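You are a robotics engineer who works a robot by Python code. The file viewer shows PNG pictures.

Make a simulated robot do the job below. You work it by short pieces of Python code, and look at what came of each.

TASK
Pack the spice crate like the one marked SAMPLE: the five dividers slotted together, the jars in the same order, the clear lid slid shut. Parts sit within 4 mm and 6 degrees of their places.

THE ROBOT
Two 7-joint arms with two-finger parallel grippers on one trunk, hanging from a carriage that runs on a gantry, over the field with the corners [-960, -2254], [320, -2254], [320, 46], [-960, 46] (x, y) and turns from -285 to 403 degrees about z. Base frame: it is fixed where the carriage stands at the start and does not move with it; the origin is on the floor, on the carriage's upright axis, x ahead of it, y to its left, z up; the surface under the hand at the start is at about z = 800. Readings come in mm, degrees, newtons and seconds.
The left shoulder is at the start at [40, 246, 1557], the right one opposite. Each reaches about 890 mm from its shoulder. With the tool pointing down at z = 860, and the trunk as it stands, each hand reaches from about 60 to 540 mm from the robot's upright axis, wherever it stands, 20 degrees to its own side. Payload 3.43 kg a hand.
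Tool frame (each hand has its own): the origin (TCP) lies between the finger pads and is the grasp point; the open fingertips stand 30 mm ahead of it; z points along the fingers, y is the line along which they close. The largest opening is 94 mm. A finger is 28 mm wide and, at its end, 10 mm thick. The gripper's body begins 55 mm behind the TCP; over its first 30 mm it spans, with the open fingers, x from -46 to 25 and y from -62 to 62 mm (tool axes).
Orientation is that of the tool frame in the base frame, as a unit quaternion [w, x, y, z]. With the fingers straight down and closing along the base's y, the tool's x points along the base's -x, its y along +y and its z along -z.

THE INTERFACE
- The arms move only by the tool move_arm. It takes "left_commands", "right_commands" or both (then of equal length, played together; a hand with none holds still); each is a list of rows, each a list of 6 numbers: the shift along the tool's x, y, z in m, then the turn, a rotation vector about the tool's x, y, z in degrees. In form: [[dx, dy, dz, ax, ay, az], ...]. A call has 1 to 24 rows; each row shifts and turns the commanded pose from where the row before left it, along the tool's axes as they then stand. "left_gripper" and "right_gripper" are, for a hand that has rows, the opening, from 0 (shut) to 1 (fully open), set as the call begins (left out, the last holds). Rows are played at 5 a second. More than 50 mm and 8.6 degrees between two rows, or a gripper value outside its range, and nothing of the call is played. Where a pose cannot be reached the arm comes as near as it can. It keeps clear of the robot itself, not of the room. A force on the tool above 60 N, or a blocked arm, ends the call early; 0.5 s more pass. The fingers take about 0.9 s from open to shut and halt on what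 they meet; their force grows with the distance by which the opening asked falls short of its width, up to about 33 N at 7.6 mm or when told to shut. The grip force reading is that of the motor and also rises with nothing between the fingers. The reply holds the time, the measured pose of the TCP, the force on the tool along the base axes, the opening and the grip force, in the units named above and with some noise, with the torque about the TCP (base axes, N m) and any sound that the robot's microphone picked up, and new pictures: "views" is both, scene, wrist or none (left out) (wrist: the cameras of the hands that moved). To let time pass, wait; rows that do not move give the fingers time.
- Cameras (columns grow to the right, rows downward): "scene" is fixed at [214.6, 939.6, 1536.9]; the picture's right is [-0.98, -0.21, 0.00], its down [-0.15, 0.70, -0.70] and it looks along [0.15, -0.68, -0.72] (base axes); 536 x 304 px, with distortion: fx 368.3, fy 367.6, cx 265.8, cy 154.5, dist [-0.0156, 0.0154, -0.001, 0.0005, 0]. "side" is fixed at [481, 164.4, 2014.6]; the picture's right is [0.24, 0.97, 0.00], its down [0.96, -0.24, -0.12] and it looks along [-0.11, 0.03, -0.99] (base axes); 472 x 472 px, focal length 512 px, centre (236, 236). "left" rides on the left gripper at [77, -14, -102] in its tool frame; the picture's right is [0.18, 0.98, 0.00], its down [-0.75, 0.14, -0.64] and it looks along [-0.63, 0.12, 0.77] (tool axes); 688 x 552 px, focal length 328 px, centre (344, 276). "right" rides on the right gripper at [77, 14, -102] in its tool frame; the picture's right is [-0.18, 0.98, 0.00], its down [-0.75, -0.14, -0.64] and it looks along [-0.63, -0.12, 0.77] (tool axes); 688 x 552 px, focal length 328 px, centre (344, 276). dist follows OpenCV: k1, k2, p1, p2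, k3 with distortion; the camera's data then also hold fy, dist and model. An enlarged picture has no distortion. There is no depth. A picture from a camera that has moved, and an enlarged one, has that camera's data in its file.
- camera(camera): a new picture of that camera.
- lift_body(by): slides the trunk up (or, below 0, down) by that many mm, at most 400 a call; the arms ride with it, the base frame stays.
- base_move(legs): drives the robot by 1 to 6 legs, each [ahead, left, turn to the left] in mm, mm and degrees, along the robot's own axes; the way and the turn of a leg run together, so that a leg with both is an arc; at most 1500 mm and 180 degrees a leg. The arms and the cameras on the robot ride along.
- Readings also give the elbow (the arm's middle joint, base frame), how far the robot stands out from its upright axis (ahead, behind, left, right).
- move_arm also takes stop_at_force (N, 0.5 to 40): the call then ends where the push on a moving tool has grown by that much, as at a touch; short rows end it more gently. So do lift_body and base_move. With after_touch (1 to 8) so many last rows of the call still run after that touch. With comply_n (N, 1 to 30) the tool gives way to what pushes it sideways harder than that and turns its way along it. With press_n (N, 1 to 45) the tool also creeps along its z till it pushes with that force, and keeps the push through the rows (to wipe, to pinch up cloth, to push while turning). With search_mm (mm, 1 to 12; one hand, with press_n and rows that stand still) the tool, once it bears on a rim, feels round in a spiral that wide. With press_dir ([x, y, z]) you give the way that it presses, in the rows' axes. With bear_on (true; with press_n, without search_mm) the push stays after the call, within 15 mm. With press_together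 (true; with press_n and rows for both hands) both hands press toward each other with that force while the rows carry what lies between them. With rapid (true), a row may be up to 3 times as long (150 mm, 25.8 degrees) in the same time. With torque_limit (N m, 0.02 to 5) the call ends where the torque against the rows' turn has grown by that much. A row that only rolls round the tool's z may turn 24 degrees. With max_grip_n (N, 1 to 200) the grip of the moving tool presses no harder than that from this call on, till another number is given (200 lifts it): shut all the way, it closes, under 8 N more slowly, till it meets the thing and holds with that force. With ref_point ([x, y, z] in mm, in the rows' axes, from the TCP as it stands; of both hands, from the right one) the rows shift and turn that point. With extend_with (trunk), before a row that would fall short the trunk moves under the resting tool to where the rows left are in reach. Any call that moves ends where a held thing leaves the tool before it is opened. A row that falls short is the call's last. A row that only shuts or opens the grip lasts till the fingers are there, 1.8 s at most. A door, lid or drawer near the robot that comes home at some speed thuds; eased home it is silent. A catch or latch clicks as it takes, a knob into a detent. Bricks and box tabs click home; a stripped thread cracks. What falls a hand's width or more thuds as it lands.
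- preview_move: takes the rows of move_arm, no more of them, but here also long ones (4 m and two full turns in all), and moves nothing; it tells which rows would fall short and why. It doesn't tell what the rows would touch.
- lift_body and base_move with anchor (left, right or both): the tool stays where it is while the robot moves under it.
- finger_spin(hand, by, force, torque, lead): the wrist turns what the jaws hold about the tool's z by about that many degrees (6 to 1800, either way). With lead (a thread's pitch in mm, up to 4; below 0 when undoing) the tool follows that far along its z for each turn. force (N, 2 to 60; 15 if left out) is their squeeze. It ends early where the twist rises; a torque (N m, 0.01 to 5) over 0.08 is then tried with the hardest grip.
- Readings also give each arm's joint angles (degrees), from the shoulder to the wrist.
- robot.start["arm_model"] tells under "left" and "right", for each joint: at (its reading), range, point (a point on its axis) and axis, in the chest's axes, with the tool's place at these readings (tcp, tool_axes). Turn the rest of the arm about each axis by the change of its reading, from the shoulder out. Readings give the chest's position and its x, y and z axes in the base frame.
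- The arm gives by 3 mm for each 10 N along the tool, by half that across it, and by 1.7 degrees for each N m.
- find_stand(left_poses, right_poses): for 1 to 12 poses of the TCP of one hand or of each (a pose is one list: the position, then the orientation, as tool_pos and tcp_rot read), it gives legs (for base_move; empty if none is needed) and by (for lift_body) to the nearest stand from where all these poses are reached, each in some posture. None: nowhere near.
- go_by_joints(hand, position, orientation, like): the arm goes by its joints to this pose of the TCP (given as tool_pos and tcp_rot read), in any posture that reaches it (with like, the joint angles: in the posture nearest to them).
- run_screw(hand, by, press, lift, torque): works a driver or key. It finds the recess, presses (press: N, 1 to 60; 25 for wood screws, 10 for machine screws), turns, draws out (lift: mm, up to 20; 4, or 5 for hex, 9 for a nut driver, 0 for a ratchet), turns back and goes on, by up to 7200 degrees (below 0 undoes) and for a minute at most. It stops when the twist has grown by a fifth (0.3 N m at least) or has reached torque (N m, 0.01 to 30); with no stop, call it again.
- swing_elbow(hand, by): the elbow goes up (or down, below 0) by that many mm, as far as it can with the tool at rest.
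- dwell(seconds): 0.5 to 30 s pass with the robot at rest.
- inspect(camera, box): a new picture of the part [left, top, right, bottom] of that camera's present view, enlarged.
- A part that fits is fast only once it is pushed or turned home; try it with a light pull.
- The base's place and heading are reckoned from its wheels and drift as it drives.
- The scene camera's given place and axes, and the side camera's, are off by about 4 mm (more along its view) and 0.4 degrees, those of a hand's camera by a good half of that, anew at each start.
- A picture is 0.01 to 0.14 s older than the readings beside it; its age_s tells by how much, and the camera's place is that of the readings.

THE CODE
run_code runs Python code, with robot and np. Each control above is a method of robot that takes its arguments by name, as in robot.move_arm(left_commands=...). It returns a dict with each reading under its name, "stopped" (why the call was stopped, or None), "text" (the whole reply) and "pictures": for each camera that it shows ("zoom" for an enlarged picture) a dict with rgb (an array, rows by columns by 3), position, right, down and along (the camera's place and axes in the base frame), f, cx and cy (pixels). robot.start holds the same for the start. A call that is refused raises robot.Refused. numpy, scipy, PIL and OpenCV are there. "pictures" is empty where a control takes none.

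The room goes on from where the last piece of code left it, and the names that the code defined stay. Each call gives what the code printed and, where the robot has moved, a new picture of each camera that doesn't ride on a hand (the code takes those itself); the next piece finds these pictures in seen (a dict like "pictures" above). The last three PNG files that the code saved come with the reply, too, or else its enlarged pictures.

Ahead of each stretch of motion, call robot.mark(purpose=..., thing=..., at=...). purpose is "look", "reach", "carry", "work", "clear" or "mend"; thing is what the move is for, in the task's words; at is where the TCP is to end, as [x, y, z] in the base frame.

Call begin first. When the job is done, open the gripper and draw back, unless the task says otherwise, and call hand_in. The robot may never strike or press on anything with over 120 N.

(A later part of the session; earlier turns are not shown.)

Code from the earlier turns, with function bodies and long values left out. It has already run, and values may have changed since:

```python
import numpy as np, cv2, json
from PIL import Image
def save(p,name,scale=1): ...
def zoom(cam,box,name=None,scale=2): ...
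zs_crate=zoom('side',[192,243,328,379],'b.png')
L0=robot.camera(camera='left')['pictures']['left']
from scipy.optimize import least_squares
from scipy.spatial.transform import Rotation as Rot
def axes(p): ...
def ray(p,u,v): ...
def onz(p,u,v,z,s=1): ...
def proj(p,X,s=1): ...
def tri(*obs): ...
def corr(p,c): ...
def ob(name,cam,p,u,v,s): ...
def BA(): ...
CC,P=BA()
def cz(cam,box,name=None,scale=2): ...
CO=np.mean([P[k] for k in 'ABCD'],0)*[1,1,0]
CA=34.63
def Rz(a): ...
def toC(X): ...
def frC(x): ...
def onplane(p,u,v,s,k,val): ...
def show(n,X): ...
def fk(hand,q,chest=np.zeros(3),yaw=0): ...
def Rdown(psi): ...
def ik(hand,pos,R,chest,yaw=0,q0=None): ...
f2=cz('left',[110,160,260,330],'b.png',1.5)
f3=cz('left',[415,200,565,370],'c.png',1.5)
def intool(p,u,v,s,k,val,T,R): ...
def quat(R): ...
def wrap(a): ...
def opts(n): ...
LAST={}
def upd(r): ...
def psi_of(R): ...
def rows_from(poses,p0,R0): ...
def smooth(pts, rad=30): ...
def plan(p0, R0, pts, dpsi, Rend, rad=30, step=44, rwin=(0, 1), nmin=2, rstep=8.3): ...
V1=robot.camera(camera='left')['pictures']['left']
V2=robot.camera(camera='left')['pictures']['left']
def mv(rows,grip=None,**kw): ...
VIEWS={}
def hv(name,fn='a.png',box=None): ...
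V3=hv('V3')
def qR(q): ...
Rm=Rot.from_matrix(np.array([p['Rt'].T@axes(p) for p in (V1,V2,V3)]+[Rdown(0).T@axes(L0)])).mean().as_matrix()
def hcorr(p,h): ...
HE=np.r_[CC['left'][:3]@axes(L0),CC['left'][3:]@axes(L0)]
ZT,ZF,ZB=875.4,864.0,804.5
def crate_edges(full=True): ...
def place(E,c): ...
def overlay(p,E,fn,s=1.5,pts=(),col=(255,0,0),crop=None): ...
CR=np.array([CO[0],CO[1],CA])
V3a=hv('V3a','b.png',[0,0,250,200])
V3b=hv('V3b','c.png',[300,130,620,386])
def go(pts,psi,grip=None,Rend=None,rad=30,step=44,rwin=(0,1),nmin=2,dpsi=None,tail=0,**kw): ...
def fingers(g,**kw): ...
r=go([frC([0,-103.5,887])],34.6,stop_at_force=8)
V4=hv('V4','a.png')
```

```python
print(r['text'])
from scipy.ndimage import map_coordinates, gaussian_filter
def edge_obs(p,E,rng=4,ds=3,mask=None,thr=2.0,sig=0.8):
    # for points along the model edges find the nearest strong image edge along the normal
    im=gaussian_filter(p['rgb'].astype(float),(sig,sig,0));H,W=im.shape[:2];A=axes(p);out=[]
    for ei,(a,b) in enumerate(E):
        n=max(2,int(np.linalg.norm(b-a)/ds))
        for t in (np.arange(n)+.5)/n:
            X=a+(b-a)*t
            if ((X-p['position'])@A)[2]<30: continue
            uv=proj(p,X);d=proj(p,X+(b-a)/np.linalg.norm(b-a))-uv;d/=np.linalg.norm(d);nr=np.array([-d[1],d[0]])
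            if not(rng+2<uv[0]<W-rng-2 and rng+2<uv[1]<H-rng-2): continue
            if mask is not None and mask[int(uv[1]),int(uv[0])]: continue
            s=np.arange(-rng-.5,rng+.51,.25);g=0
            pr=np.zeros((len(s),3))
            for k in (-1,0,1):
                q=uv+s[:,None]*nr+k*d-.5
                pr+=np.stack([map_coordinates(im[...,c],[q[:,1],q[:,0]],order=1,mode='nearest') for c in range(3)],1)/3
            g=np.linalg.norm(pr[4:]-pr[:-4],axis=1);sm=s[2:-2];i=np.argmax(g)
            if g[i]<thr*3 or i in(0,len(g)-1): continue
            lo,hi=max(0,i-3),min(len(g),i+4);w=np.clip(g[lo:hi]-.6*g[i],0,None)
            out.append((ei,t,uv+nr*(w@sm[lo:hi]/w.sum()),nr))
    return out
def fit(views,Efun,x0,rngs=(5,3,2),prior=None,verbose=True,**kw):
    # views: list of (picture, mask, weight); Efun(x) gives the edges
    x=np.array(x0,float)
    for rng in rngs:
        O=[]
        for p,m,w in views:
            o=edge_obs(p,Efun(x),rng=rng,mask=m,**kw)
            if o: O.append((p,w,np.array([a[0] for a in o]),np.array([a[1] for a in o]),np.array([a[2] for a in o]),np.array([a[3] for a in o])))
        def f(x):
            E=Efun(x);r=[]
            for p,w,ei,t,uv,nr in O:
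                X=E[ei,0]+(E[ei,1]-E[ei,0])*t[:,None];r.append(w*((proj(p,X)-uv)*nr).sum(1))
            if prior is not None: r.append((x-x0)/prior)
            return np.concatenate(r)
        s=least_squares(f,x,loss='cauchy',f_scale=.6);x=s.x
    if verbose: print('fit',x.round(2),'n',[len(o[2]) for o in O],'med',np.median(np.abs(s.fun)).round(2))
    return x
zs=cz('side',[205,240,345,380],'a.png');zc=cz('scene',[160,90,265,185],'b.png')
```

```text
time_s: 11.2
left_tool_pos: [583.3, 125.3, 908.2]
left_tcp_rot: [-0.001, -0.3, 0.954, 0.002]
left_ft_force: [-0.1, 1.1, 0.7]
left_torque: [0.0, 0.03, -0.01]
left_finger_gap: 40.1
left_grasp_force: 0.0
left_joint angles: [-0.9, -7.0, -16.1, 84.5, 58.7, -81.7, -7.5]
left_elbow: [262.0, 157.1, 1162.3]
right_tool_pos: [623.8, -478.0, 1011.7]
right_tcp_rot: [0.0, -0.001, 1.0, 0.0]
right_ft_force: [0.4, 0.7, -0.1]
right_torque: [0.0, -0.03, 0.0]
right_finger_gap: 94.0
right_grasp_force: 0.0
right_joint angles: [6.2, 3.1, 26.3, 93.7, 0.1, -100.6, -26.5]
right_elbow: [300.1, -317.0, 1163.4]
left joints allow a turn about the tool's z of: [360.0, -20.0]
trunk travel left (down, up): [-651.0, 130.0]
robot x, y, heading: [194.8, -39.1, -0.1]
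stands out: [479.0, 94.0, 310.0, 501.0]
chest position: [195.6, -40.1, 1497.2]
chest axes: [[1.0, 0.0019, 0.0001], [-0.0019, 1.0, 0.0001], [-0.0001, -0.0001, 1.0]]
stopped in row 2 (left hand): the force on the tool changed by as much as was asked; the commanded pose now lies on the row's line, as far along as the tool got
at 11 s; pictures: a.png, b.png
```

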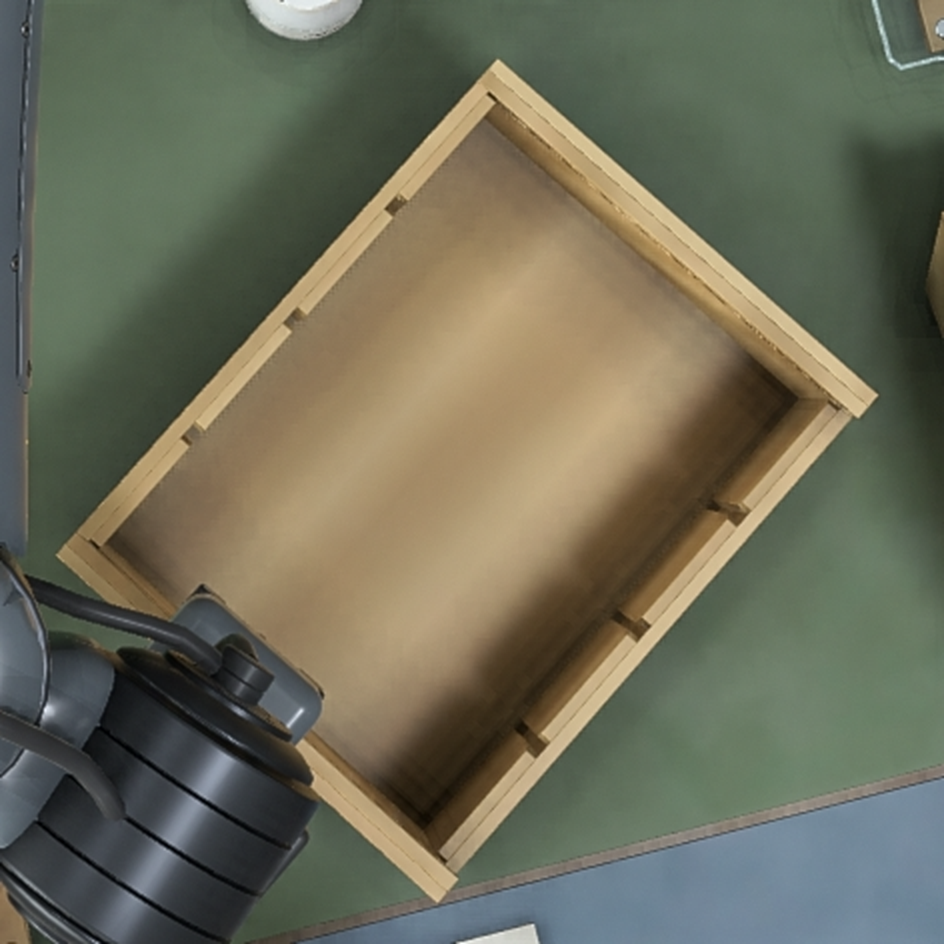

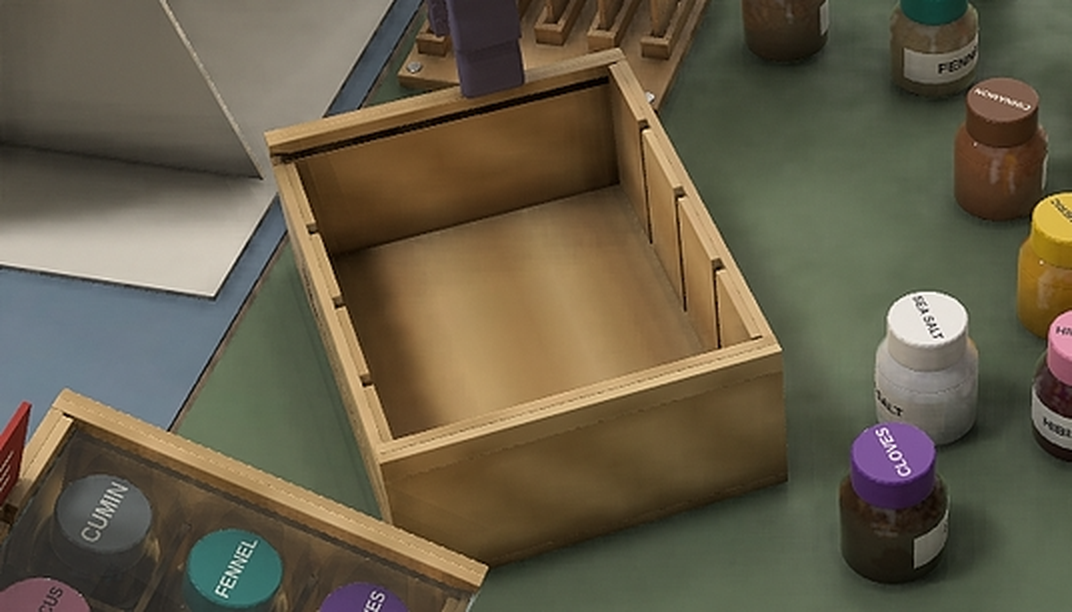

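```python
cs=np.array([onz(zs,*uv,ZT,2) for uv in [(56,555),(498,60),(878,396),(439,903)]]);print(cs,cs.mean(0))
c0=np.r_[cs.mean(0)[:2],34.6]
def gmask(p):
    # gripper pixels in a hand picture: purple fingers and dark body
    hsv=cv2.cvtColor(p['rgb'].astype(np.uint8),cv2.COLOR_RGB2HSV)
    m=((hsv[...,0]>115)&(hsv[...,0]<170)&(hsv[...,1]>25)&(hsv[...,1]<130))
    m=cv2.morphologyEx(m.astype(np.uint8),cv2.MORPH_OPEN,np.ones((3,3),np.uint8))
    poly=np.array([(0,552),(75,385),(130,300),(205,305),(210,295),(480,326),(485,342),(560,352),(606,435),(688,552)],float)
    poly=(poly-[344,276])/327.6*p['f']+[p['cx'],p['cy']]
    cv2.fillPoly(m,[poly.round().astype(np.int32)],1)
    return cv2.dilate(m,np.ones((11,11),np.uint8))
E0=crate_edges()
print('side before',fit([(corr(zs_crate,CC['side']),None,1)],lambda x:place(E0,x),CR))
print('V3 before',fit([(hcorr(V3,HE),gmask(V3),1)],lambda x:place(E0,x),np.r_[CR,0]))
cS=fit([(zs,None,1)],lambda x:place(E0,x),c0)
cH=fit([(hcorr(V4,HE),gmask(V4),1)],lambda x:place(E0,x),np.r_[cS,0])
overlay(hcorr(V4,HE),place(E0,cH),'a.png',1.5,pts=[P['rs++']])
print((V4['position']-V4['T'])@V4['Rt'])
```

```text
[[523.03 103.96 875.4 ]
 [400.93 283.43 875.4 ]
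 [537.26 376.58 875.4 ]
 [659.6  197.58 875.4 ]] [530.2  240.39 875.4 ]
fit [526.31 210.33  34.61] n [484] med 0.15
side before [526.31 210.33  34.61]
fit [527.05 211.46  34.42   1.19] n [320] med 0.23
V3 before [527.05 211.46  34.42   1.19]
fit [529.99 240.38  34.31] n [465] med 0.09
fit [530.64 241.31  34.11   1.17] n [174] med 0.3
[  75.38  -13.45 -101.71]
at 11 s; pictures: a.png
```

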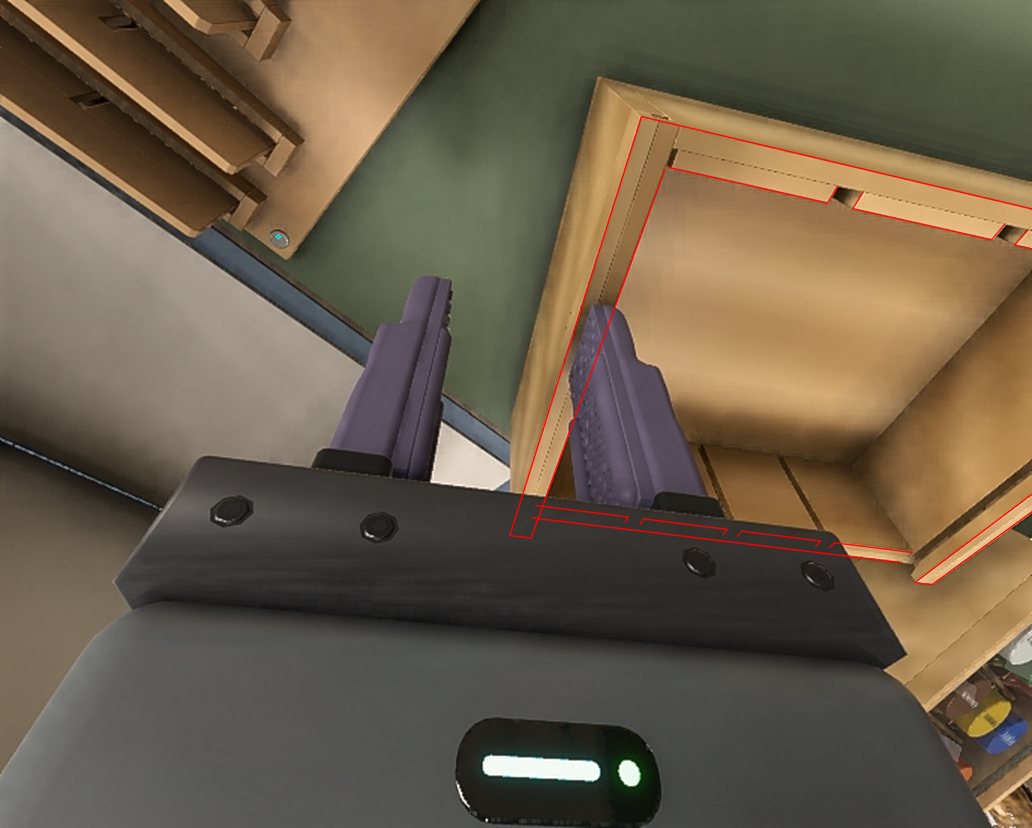

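```python
CR=np.array([530.4,241.0,34.2])
def C2B(x,c=None):
    c=CR if c is None else c
    return np.array(x,float)@Rz(c[2]).T+[c[0],c[1],0]
def B2C(X,c=None):
    c=CR if c is None else c
    return (np.array(X,float)-[c[0],c[1],0])@Rz(c[2])
robot.mark(purpose='mend',thing='spice crate',at=[float(v) for v in C2B([-5,-103.5,888])])
r=go([LAST['p']+[0,0,8],C2B([-5,-103.5,914]),C2B([-5,-103.5,888])],34.2,rad=12,step=25,stop_at_force=8)
V5=hv('V5','a.png')
assert r['stopped'] is None
r=fingers(0,max_grip_n=25)
V6=hv('V6','b.png')
```

```text
4 rows; t 13.7 pos [583.0, 152.2, 887.3] psi 33.97 F [0.3, 0.0, 0.5] T [-0.03, -0.03, 0.02] gap 40.1 0.1 q [-1.7, -10.1, -6.6, 82.6, 51.0, -77.4, -10.1] chest 1497.3 stopped None
grip: pos [583.2, 152.3, 887.4] psi 34.19 F [1.1, -0.2, -0.9] T [0.01, 0.04, 0.03] gap 9.9 20.4 None
at 16 s; pictures: scene, side, a.png, b.png
```

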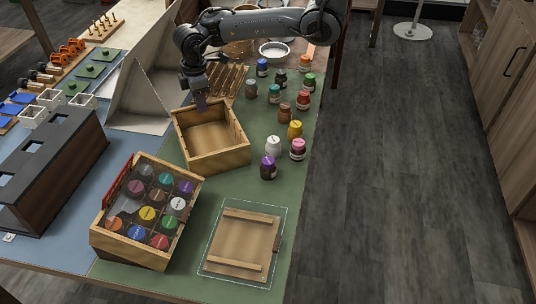

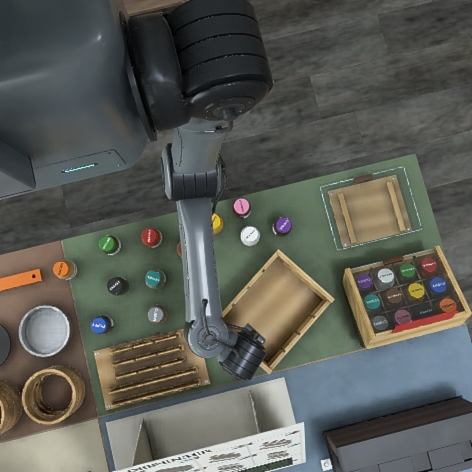

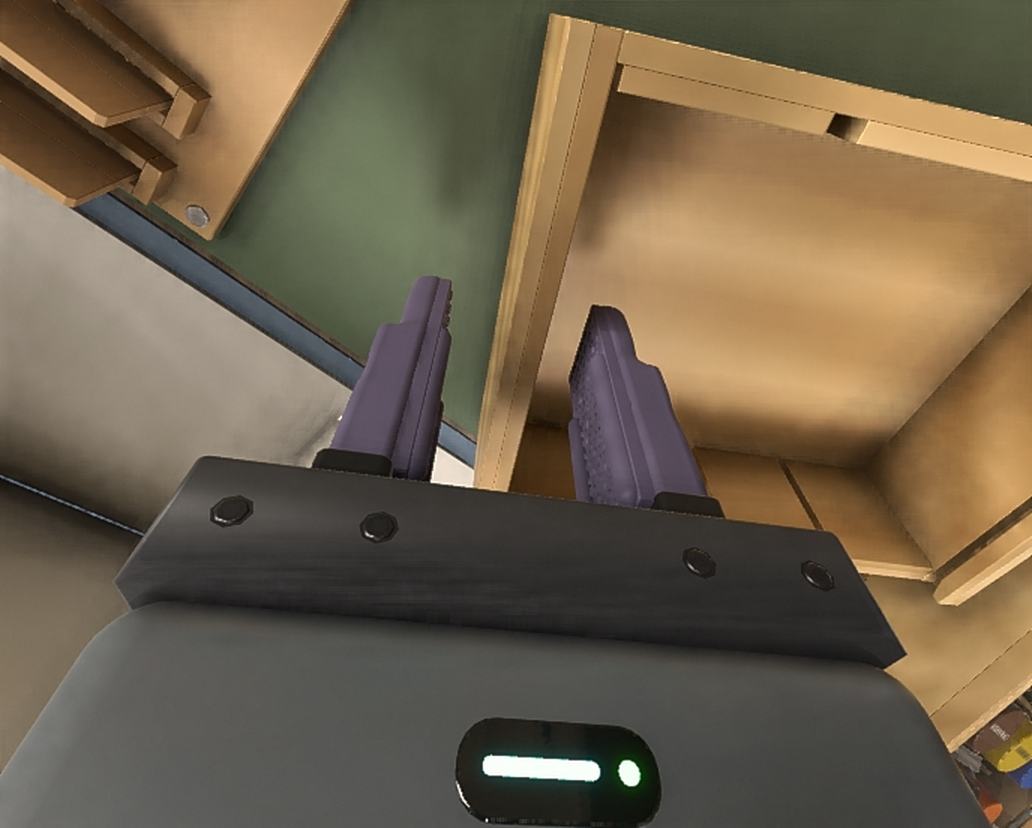

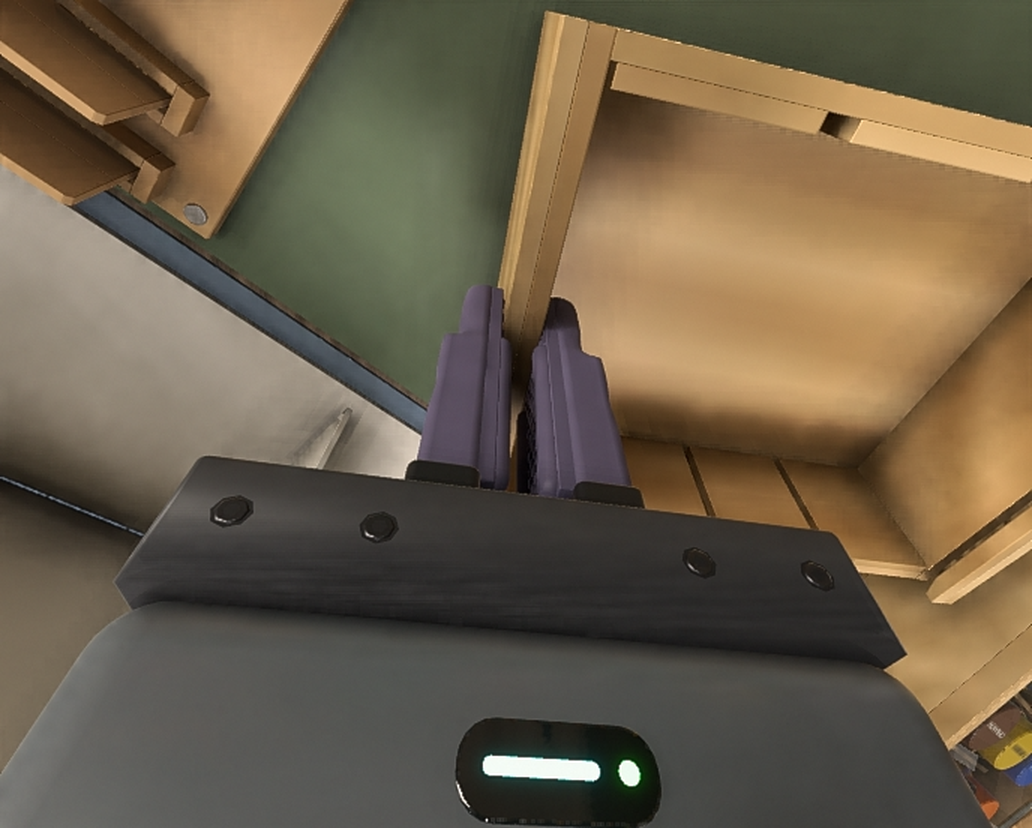

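```python
ct=np.array([517,210,28.0]);tg=C2B([-6,-103.5,LAST['p'][2]+.3],ct)
robot.mark(purpose='carry',thing='spice crate',at=[float(v) for v in tg])
r=go([tg],28.0,step=16,stop_at_force=15)
V7=hv('V7','a.png')
assert r['stopped'] is None
robot.mark(purpose='clear',thing='spice crate',at=[float(v) for v in tg+[0,0,35]])
r=fingers(20)
V8=hv('V8','b.png')
for n,p in VIEWS.items(): print(n,((p['position']-p['T'])@p['Rt']).round(1),Rot.from_matrix(Rm.T@p['Rt'].T@axes(p)).as_rotvec(degrees=True))
```

```text
5 rows; t 18.2 pos [563.1, 116.3, 886.5] psi 27.66 F [-1.6, 0.6, 1.6] T [0.11, -0.15, 0.0] gap 9.9 20.4 q [-4.8, -9.3, -14.0, 84.6, 52.9, -77.2, -11.2] chest 1497.3 stopped None
grip: pos [563.1, 116.2, 886.5] psi 27.66 F [-0.1, 0.4, 0.1] T [0.02, -0.04, 0.01] gap 20.0 0.1 None
V3 [  75.4  -15.4 -102.5] [0.03 0.09 0.05]
V3a [  75.4  -15.4 -102.5] [0.03 0.09 0.05]
V3b [  75.4  -15.4 -102.5] [0.03 0.09 0.05]
V4 [  75.4  -13.5 -101.7] [-0.06 -0.06  0.05]
V5 [  76.7  -16.1 -103.8] [ 0.01 -0.1   0.1 ]
V6 [  76.4  -15.3 -103.2] [ 0.11 -0.11  0.11]
V7 [  77.3  -15.5 -103.8] [-0.09  0.06  0.07]
V8 [  77.3  -15.5 -103.8] [-0.09  0.05  0.07]
at 19 s; pictures: scene, side, a.png, b.png
```

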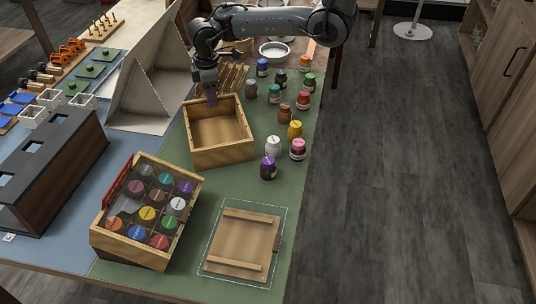

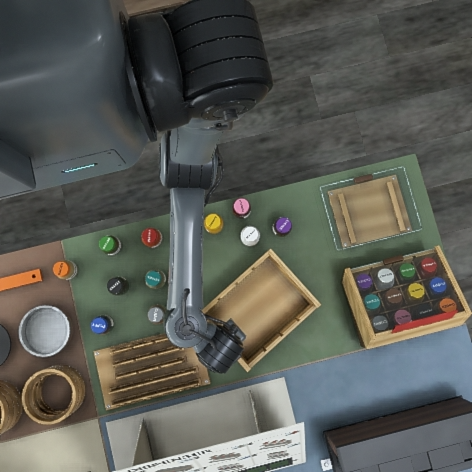

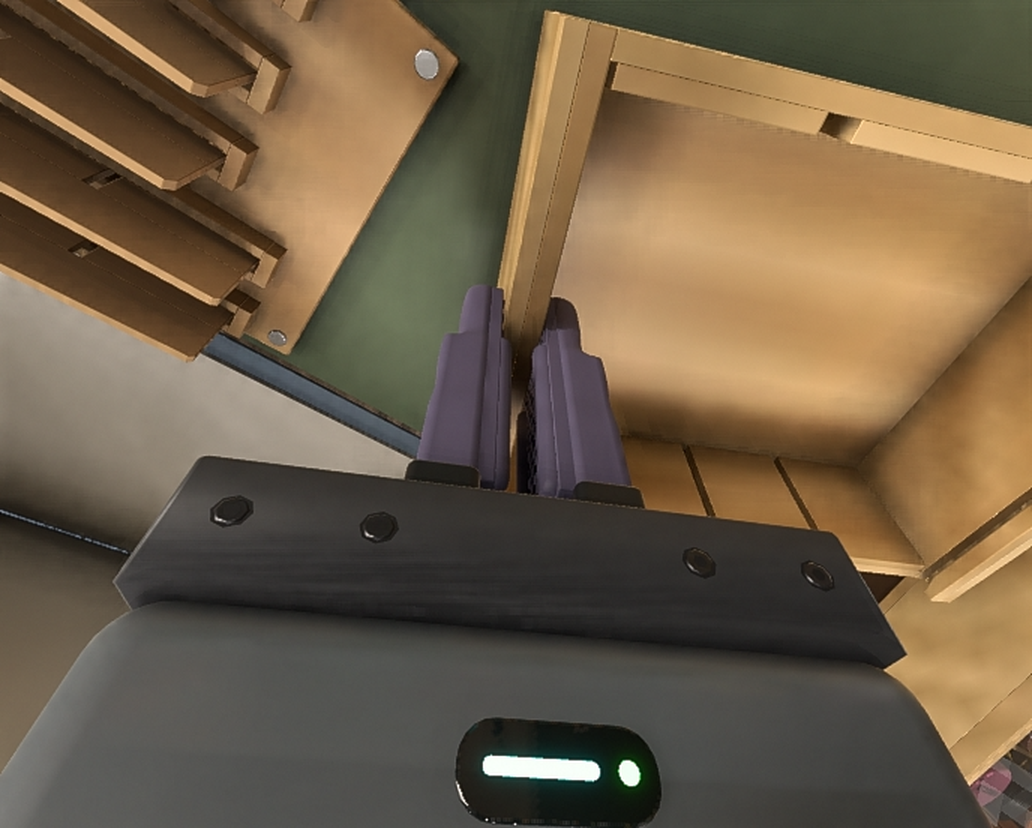

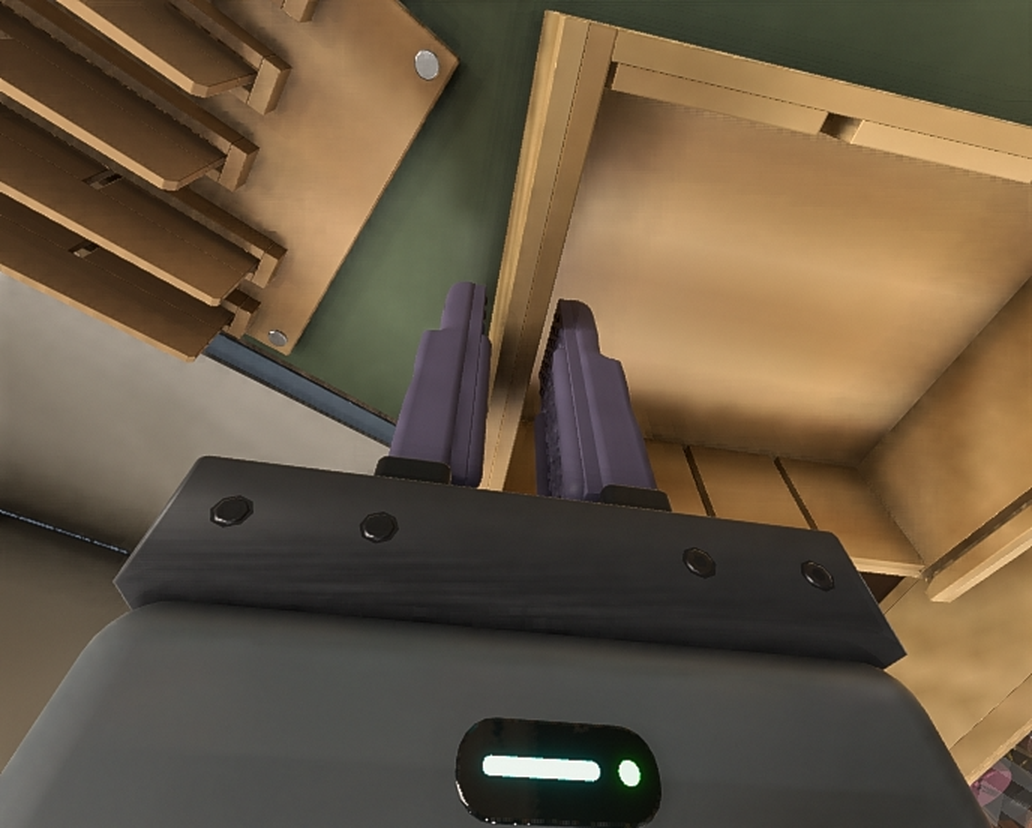

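```python
def blob(p,uv,r=12):
    # centre of a grey screw head on wood
    im=p['rgb'].astype(float);u,v=int(uv[0]),int(uv[1]);w=im[v-r:v+r+1,u-r:u+r+1]
    sat=(w[...,0]-w[...,2])/(w.sum(2)/3+1);bg=np.percentile(sat,80)
    m=np.clip((bg*.7-sat)/(bg*.3),0,1);yy,xx=np.mgrid[-r:r+1,-r:r+1];m*=(xx**2+yy**2<=r*r)*(w[...,0]>w[...,1]-6)
    return np.array([u+.5+(m*xx).sum()/m.sum(),v+.5+(m*yy).sum()/m.sum()])
Mp=np.array([76.5,-14.6,-102.4])
for n,uv,rr in [('V3',(306,213),7),('V4',(279,238),8),('V5',(198,215),9),('V6',(195,214),9),('V7',(277,338),8),('V8',(277,338),8)]:
    p=VIEWS[n];c=blob(p,np.array(uv)/1.5,rr);X=onz(hcorr(p,HE),*c,806.5)
    dT=(p['T']+p['Rt']@Mp)-p['position']
    print(n,c,X,'with TCP reading',onz(hcorr(dict(p,position=p['position']+dT),HE),*c,806.5))
a=hcorr(V3a,HE)
for z in (846,847,848):
  print(z,[onz(a,*uv,z,1.5).round(1) for uv in [(0,62),(0,84),(645,550),(633,565),(253,0),(281,0),(744,385),(732,402),(620,0),(653,0),(686,27),(674,48)]])
V8a=hv('V8a','a.png',[0,0,320,256])
V8b=hv('V8b','b.png',[270,160,420,280])
zs=cz('side',[195,240,335,380],'c.png')
```

```text
V3 [204.26 142.16] [652.74  54.7  806.5 ] with TCP reading [651.3   54.69 806.5 ]
V4 [186.21 159.56] [652.18  54.91 806.5 ] with TCP reading [652.34  53.27 806.5 ]
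V5 [131.45 144.25] [653.34  52.47 806.5 ] with TCP reading [651.72  54.15 806.5 ]
V6 [130.14 143.05] [652.49  53.14 806.5 ] with TCP reading [651.54  53.86 806.5 ]
V7 [184.97 225.47] [652.88  53.22 806.5 ] with TCP reading [652.    54.52 806.5 ]
V8 [185.06 225.48] [652.87  53.14 806.5 ] with TCP reading [651.99  54.44 806.5 ]
846 [array([647. , -37.8, 846. ]), array([649.2, -37.4, 846. ]), array([646.7,  35.7, 846. ]), array([649.7,  35.4, 846. ]), array([621.4, -19.7, 846. ]), array([619.3, -17.5, 846. ]), array([618.6,  35.6, 846. ]), array([621.5,  35.5, 846. ]), array([593.4,   8.4, 846. ]), array([590.9,  10.9, 846. ]), array([590.5,  14.5, 846. ]), array([593.1,  14.4, 846. ])]
847 [array([646.4, -37.2, 847. ]), array([648.6, -36.8, 847. ]), array([646.1,  35.9, 847. ]), array([649.1,  35.6, 847. ]), array([621. , -19.2, 847. ]), array([618.8, -17.1, 847. ]), array([618.2,  35.8, 847. ]), array([621. ,  35.7, 847. ]), array([593.1,   8.7, 847. ]), array([590.6,  11.2, 847. ]), array([590.2,  14.8, 847. ]), array([592.8,  14.7, 847. ])]
848 [array([645.8, -36.7, 848. ]), array([648. , -36.3, 848. ]), array([645.5,  36. , 848. ]), array([648.5,  35.7, 848. ]), array([620.5, -18.7, 848. ]), array([618.4, -16.6, 848. ]), array([617.7,  36. , 848. ]), array([620.6,  35.8, 848. ]), array([592.7,   9. , 848. ]), array([590.3,  11.5, 848. ]), array([589.9,  15.1, 848. ]), array([592.5,  14.9, 848. ])]
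at 19 s; pictures: a.png, b.png, c.png
```

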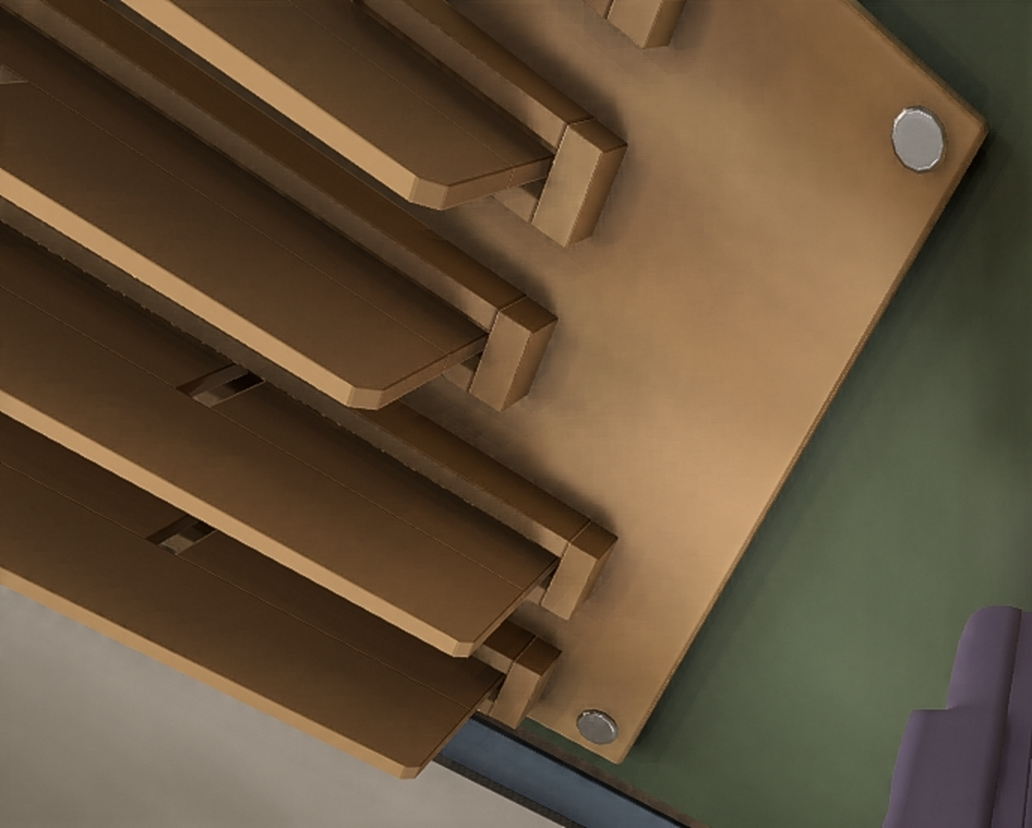

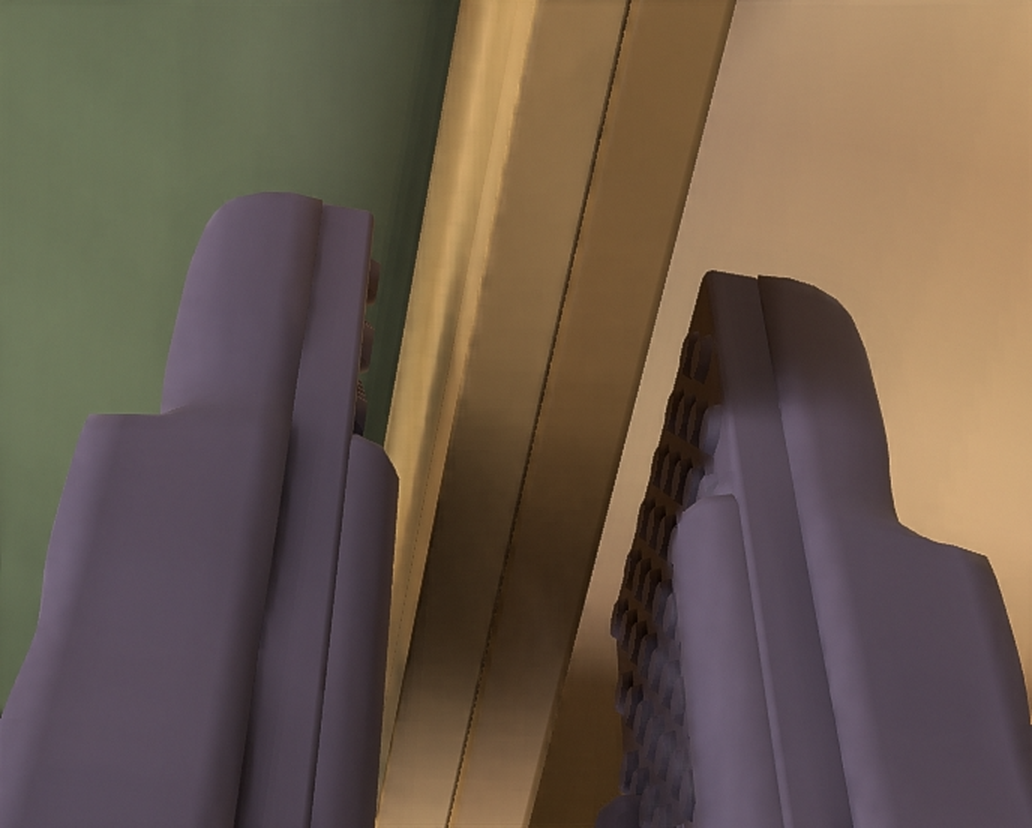

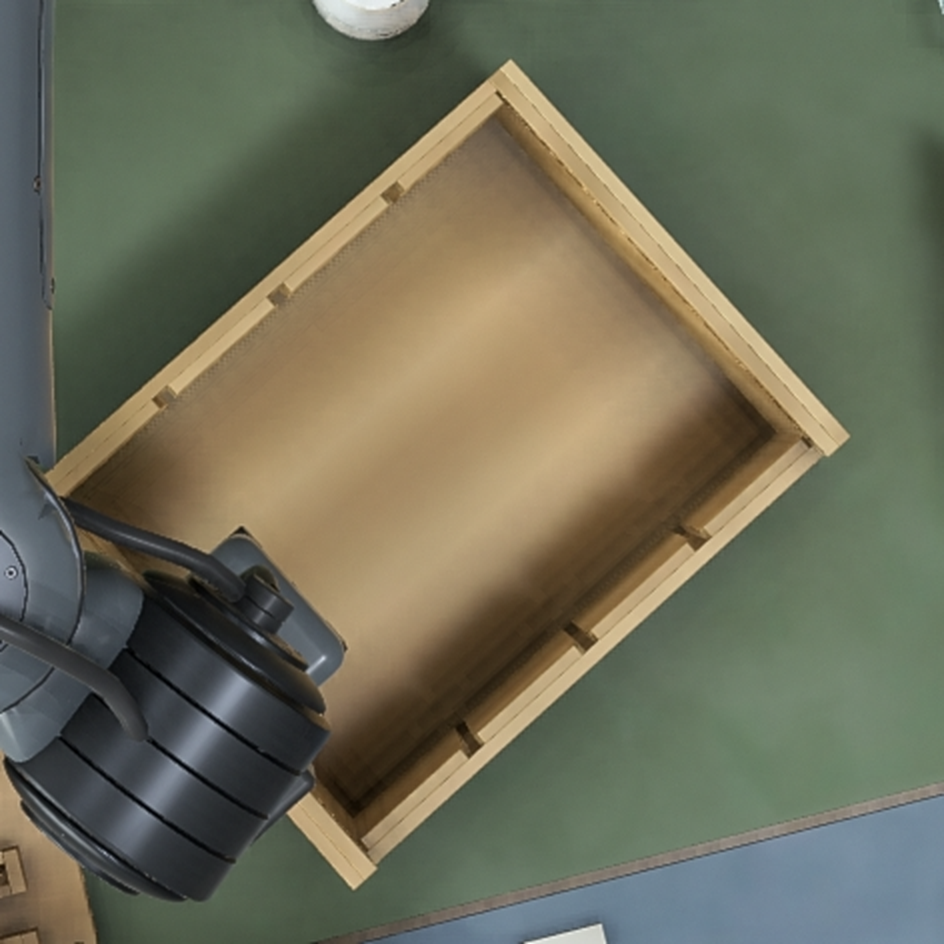

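```python
c3=fit([(zs,None,1)],lambda x:place(E0,x),[519.5,210,27.8]);print(c3)
def tool_of(p):
    Rc=axes(p)@Rm.T;R=Rot.from_matrix(np.array([Rc,p['Rt']])).mean().as_matrix()
    return (p['position']-Rc@Mp+p['T'])/2,R
def camM(p,m,T=None,R=None):
    # camera from a tool pose and the mount correction m
    if T is None: T,R=tool_of(p)
    q=dict(p);A=R@Rot.from_rotvec(np.radians(m[3:6])).as_matrix()@Rm
    q['right'],q['down'],q['along']=A.T;q['position']=T+R@(Mp+m[:3]);return q
def crate_edges2(d):
    L,Li,W,Wi,Wg,pit,gw,zf=d;E=[]
    for s in (1,-1):
        E+=[((-W,s*L,ZT),(W,s*L,ZT)),((-Wi,s*Li,ZT),(W,s*Li,ZT)),((W,s*Li,ZT),(W,s*L,ZT))]
    E+=[((-W,-L,ZT),(-W,L,ZT)),((W,-98,zf),(W,98,zf))]
    for a,b in [(-97,-pit-gw),(-pit+gw,-gw),(gw,pit-gw),(pit+gw,97)]:
        E+=[((Wi,a,zf),(Wi,b,zf)),((-Wi,a,ZT),(-Wi,b,ZT))]
    for u in (-pit-gw,-pit+gw,-gw,gw,pit-gw,pit+gw):
        E+=[((Wi,u,zf),(Wg,u,zf)),((-Wi,u,ZT),(-Wg,u,ZT))]
    return np.array(E,float)
D0=np.array([108.3,98.5,82.7,73.6,78,50,3.7,864.])
FP=[(f2,769,78,1,-1,94),(f2,776,346,-1,-1,94),(f3,333,64,1,1,94),(f3,229,291,-1,1,94),(V3b,305,237,1,1,40.1),(V3b,256,402,-1,1,40.1),(V8b,372,212,1,-1,20),(V8b,707,271,1,1,20)]
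HV=[('V3',0),('V4',1),('V5',1),('V6',2),('V7',3)]
SV=[(corr(zs_crate,CC['side']),0),(zs,3)]
st0=np.array([[527,211.4,34.4],[530.6,241.3,34.1],[530.9,240.6,34.2],[c3[0]+.7,c3[1]+.5,c3[2]-.1]])
m0=np.r_[Rm@HE[:3],Rm@HE[3:]]
x0=np.r_[m0,.7,13.7,1.2,D0,st0.ravel(),np.zeros(30),-.7,-.7,.1]
def unpack(x): return x[:6],x[6],x[7],x[8],x[9:17],x[17:29].reshape(4,3),x[29:59].reshape(5,6),x[59:62]
def vcam(i,x):
    m,_,_,_,_,_,dv,_=unpack(x);p=VIEWS[HV[i][0]];T,R=tool_of(p);T=T+dv[i,:3];R=Rot.from_rotvec(np.radians(dv[i,3:])).as_matrix()@R
    return camM(p,m,T,R),T,R
x=x0.copy()
for rng in (7,4,2.5,2):
    m,dl,hw,dz,D,st,dv,so=unpack(x);E=crate_edges2(D);O=[]
    for i,(n,k) in enumerate(HV):
        o=edge_obs(vcam(i,x)[0],place(E,np.r_[st[k],dz]),rng=rng,mask=gmask(VIEWS[n]),ds=2);O.append([np.array([a[j] for a in o]) for j in range(4)])
    for p,k in SV:
        o=edge_obs(p,place(E,st[k]+so),rng=min(rng,3),ds=2);O.append([np.array([a[j] for a in o]) for j in range(4)])
    def f(x):
        m,dl,hw,dz,D,st,dv,so=unpack(x);E=crate_edges2(D);r=[]
        for i,(ei,t,uv,nr) in enumerate(O):
            if i<5: p=vcam(i,x)[0];Ei=place(E,np.r_[st[HV[i][1]],dz])
            else: p=SV[i-5][0];Ei=place(E,st[SV[i-5][1]]+so)
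            X=Ei[ei,0]+(Ei[ei,1]-Ei[ei,0])*t[:,None];e=((proj(p,X)-uv)*nr).sum(1);r.append(np.sign(e)*np.sqrt(np.log1p((e/.5)**2))*.5)
        for p,u,v,sx,sy,g in FP:
            r.append((proj(camM(p,m,np.zeros(3),np.eye(3)),[sx*hw,sy*(g/2+dl),30],1.5)-[u,v])/2)
        for i in (3,4):
            _,T,R=vcam(i,x);c=st[HV[i][1]];r.append([(B2C(T,c)[1]+(D[0]+D[1])/2)/.2,(psi_of(R)-c[2])/.2])
        r+=[m[:3]/2,m[3:]/.25,dv[:,:3].ravel()/.5,dv[:,3:].ravel()/.06,(D-D0)/1,[(hw-13.8)/.4]]
        return np.concatenate(r)
    s=least_squares(f,x);x=s.x
m,dl,hw,dz,D,st,dv,so=unpack(x);print('m',m,'dl,hw,dz',dl,hw,dz);print('D',D);print(st);print(dv);print('side offset',so)
for p,u,v,sx,sy,g in FP: print((proj(camM(p,m,np.zeros(3),np.eye(3)),[sx*hw,sy*(g/2+dl),30],1.5)-[u,v]).round(1),end=' ')
overlay(vcam(4,x)[0],place(crate_edges2(D),np.r_[st[3],dz]),'a.png')
```

```text
fit [520.13 208.59  27.83] n [418] med 0.1
[520.13 208.59  27.83]
m [ 0.94  0.62  0.16 -0.06 -0.16  0.14] dl,hw,dz 0.8516042099517891 13.800470358032227 1.4709947542351436
D [108.72  98.71  82.69  73.56  78.    50.08   3.63 863.91]
[[525.5  212.77  34.36]
 [528.95 242.1   34.13]
 [529.75 240.84  34.13]
 [519.48 210.76  27.59]]
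[[ 0.22 -0.49  0.25  0.03  0.02 -0.01]
 [-0.04 -0.33  0.19 -0.01 -0.01  0.01]
 [ 0.04  0.33 -0.57 -0.04 -0.01 -0.01]
 [ 0.    0.   -0.23 -0.02 -0.01 -0.  ]
 [-0.22  0.49  0.35  0.04 -0.01  0.01]]
side offset [ 0.75 -2.34  0.26]
[-0.4 -0.8] [-0.4  0. ] [-1.1 -1.3] [-0.9  3.4] [ 1.2 -0.3] [-0.1 -5.5] [0.8 1.6] [1.3 0.3]
at 19 s; pictures: a.png
```

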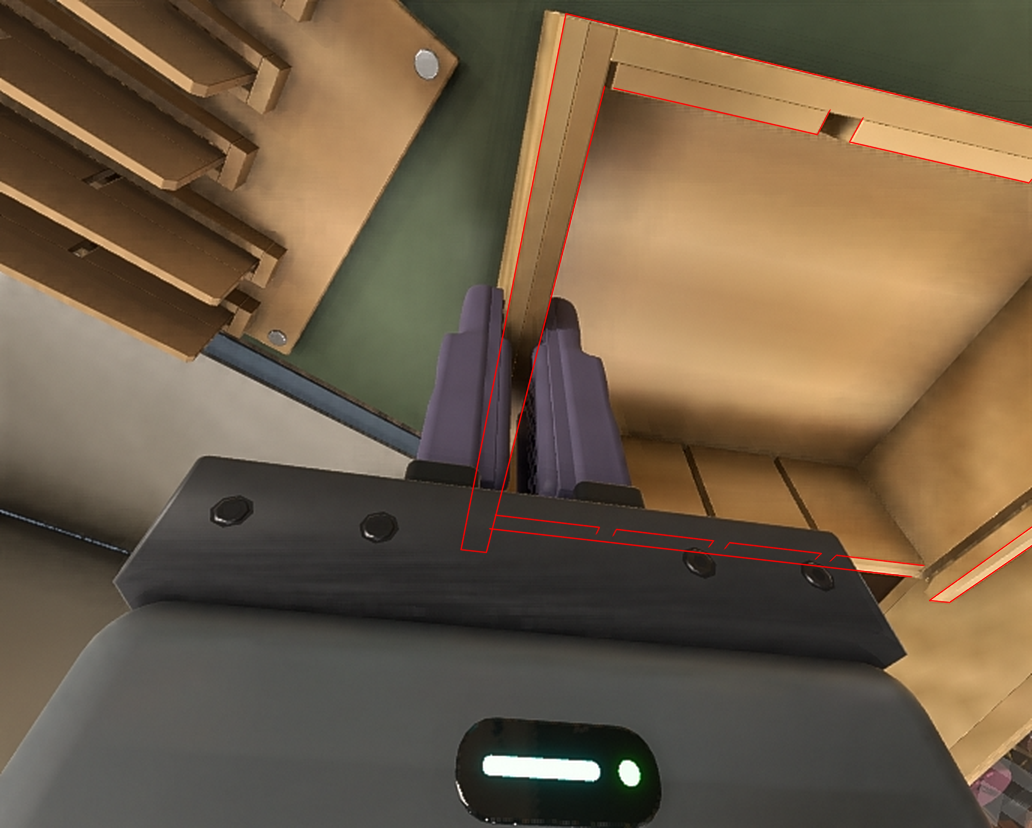

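```python
MM=m.copy();DD=D.copy();DZ=float(dz);EC=crate_edges2(DD)+[0,0,DZ];CR=st[3].copy();SO=so.copy()
def S2R(X):  # side-camera frame to the robot's frame
    c=np.array([525,210,0.]);return (np.array(X,float)-c-[SO[0],SO[1],0])@Rz(-SO[2]).T+c+[0,0,DZ]
CMD={'p':np.array([562.2,115.7,887.4]),'R':Rdown(27.8)}
def sense():
    p=robot.camera(camera='left')['pictures']['left'];p['T']=LAST['p'].copy();p['Rt']=LAST['R'].copy()
    LAST['ep'],LAST['eR']=tool_of(p);LAST['pic']=p;return p
def run(rows,grip=None,**kw):
    r=mv(rows,grip,**kw);sense()
    p,R=CMD['p'].copy(),CMD['R'].copy()
    for w in rows: p=p+R@np.array(w[:3])*1000;R=R@Rot.from_rotvec(np.radians(w[3:])).as_matrix()
    odd=r['stopped'] is not None or any(k in kw for k in('press_n','comply_n'))
    e=LAST['ep']-p;er=Rot.from_matrix(LAST['eR']@R.T).as_rotvec(degrees=True)
    print('   est',LAST['ep'].round(1),'minus cmd',e.round(1),er.round(2))
    k=1 if odd else .15
    CMD['p']=p+k*e;CMD['R']=Rot.from_rotvec(np.radians(er*k)).as_matrix()@R
    return r
def go(pts,psi,grip=None,Rend=None,rad=30,step=44,rwin=(0,1),nmin=2,dpsi=None,tail=0,dry=False,**kw):
    Rend=Rdown(psi) if Rend is None else Rend
    d=wrap(psi-psi_of(CMD['R'])) if dpsi is None else dpsi+wrap(psi-psi_of(CMD['R'])-dpsi)
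    rows=plan(CMD['p'],CMD['R'],pts,d,Rend,rad,step,rwin,nmin)+[[0]*6]*tail
    if dry: return len(rows),robot.preview_move(left_commands=rows[:24])['text']
    while len(rows)>24:
        run(rows[:12],grip,**kw);rows=rows[12:]
    return run(rows,grip,**kw)
def rel(dpos,dpsi=0,grip=None,n=2,tail=0,**kw):
    # shift (base axes) and turn from the commanded pose
    poses=[(CMD['p']+np.array(dpos,float)*(i+1)/n,Rz(dpsi*(i+1)/n)@CMD['R']) for i in range(n)]
    return run(rows_from(poses,CMD['p'],CMD['R'])+[[0]*6]*tail,grip,**kw)
def hc(p): return camM(p,MM)
def mark(purpose,thing,at): robot.mark(purpose=purpose,thing=thing,at=[round(float(v),1) for v in at])
DIV={k:S2R(v) for k,v in dict(s1=[534.9,-59.6,846.8],s2=[563.2,-59.7,846.8],s3=[591.1,-59.8,846.8],l1=[619.1,-60.2,846.8],l2=[647.6,-61,846.8]).items()};print(DIV)
g=DIV['s1']+[0,-8,14]
mark('reach','short divider',g)
r=go([CMD['p']+[0,0,38],g+[0,0,62],g+[0,0,28]],90.2,grip=17,rad=22,rwin=(.1,.88))
W1=hv('W1','a.png')
```

```text
{'s1': array([532.96, -57.3 , 848.27]), 's2': array([561.26, -57.52, 848.27]), 's3': array([589.16, -57.75, 848.27]), 'l1': array([617.16, -58.27, 848.27]), 'l2': array([645.65, -59.2 , 848.27])}
10 rows; t 22.6 pos [532.9, -65.0, 893.2] psi 90.32 F [-1.0, -0.4, -0.1] T [0.0, 0.0, -0.01] gap 16.9 0.2 q [0.3, -6.7, -42.9, 77.4, 30.3, -80.8, 103.4] chest 1499.7 stopped None
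   est [533.4 -64.7 892.6] minus cmd [0.4 0.6 2.3] [-0.12 -0.1   0.11]
at 23 s; pictures: scene, side, a.png
```

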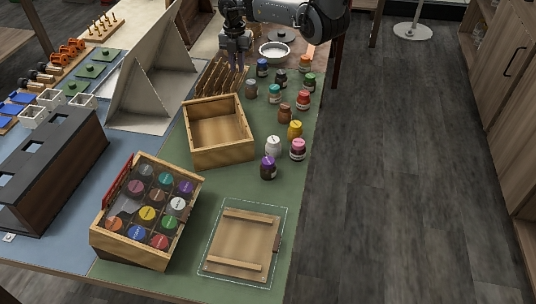

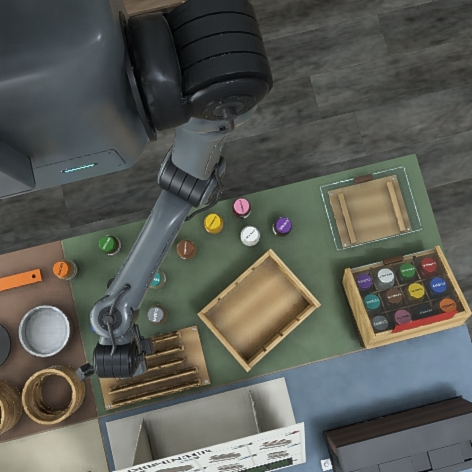

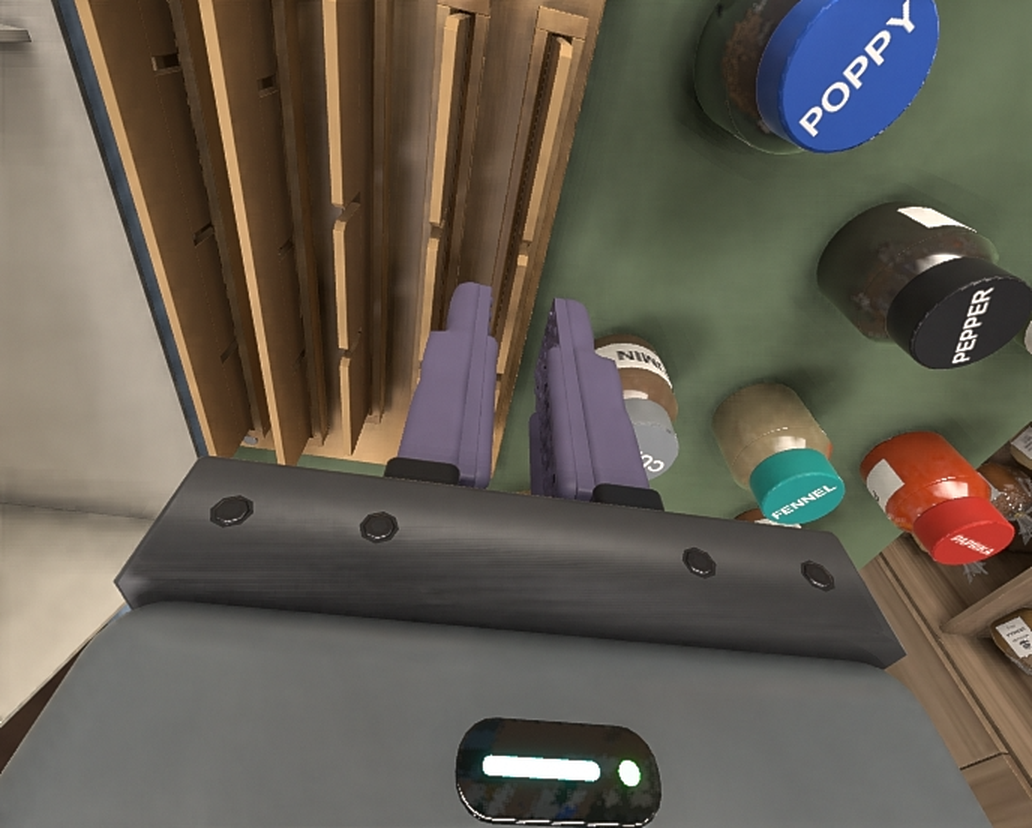

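```python
W1a=hv('W1a','a.png',[200,0,450,200])
def div_edges(kind,hl=None,sw=3.6,th=1.5):
    hl=hl or (75.0 if kind=='s' else 95.4)
    seg=[(-hl,-25-sw),(-25+sw,25-sw),(25+sw,hl)] if kind=='s' else [(-hl,hl)]
    E=[]
    for a,b in seg: E+=[((a,-th,0),(b,-th,0)),((a,th,0),(b,th,0)),((a,-th*.7,0),(a,th*.7,0)),((b,-th*.7,0),(b,th*.7,0))]
    return np.array(E,float)
ES=div_edges('s');EL=div_edges('l')
overlay(hc(W1a),np.concatenate([place(ES if k[0]=='s' else EL,[v[0],v[1],90.2,v[2]]) for k,v in DIV.items()]),'b.png')
overlay(hc(V8a),np.concatenate([place(ES if k[0]=='s' else EL,[v[0],v[1],90.2,v[2]]) for k,v in DIV.items()]),'c.png')
```

```text
at 23 s; pictures: a.png, b.png, c.png
```

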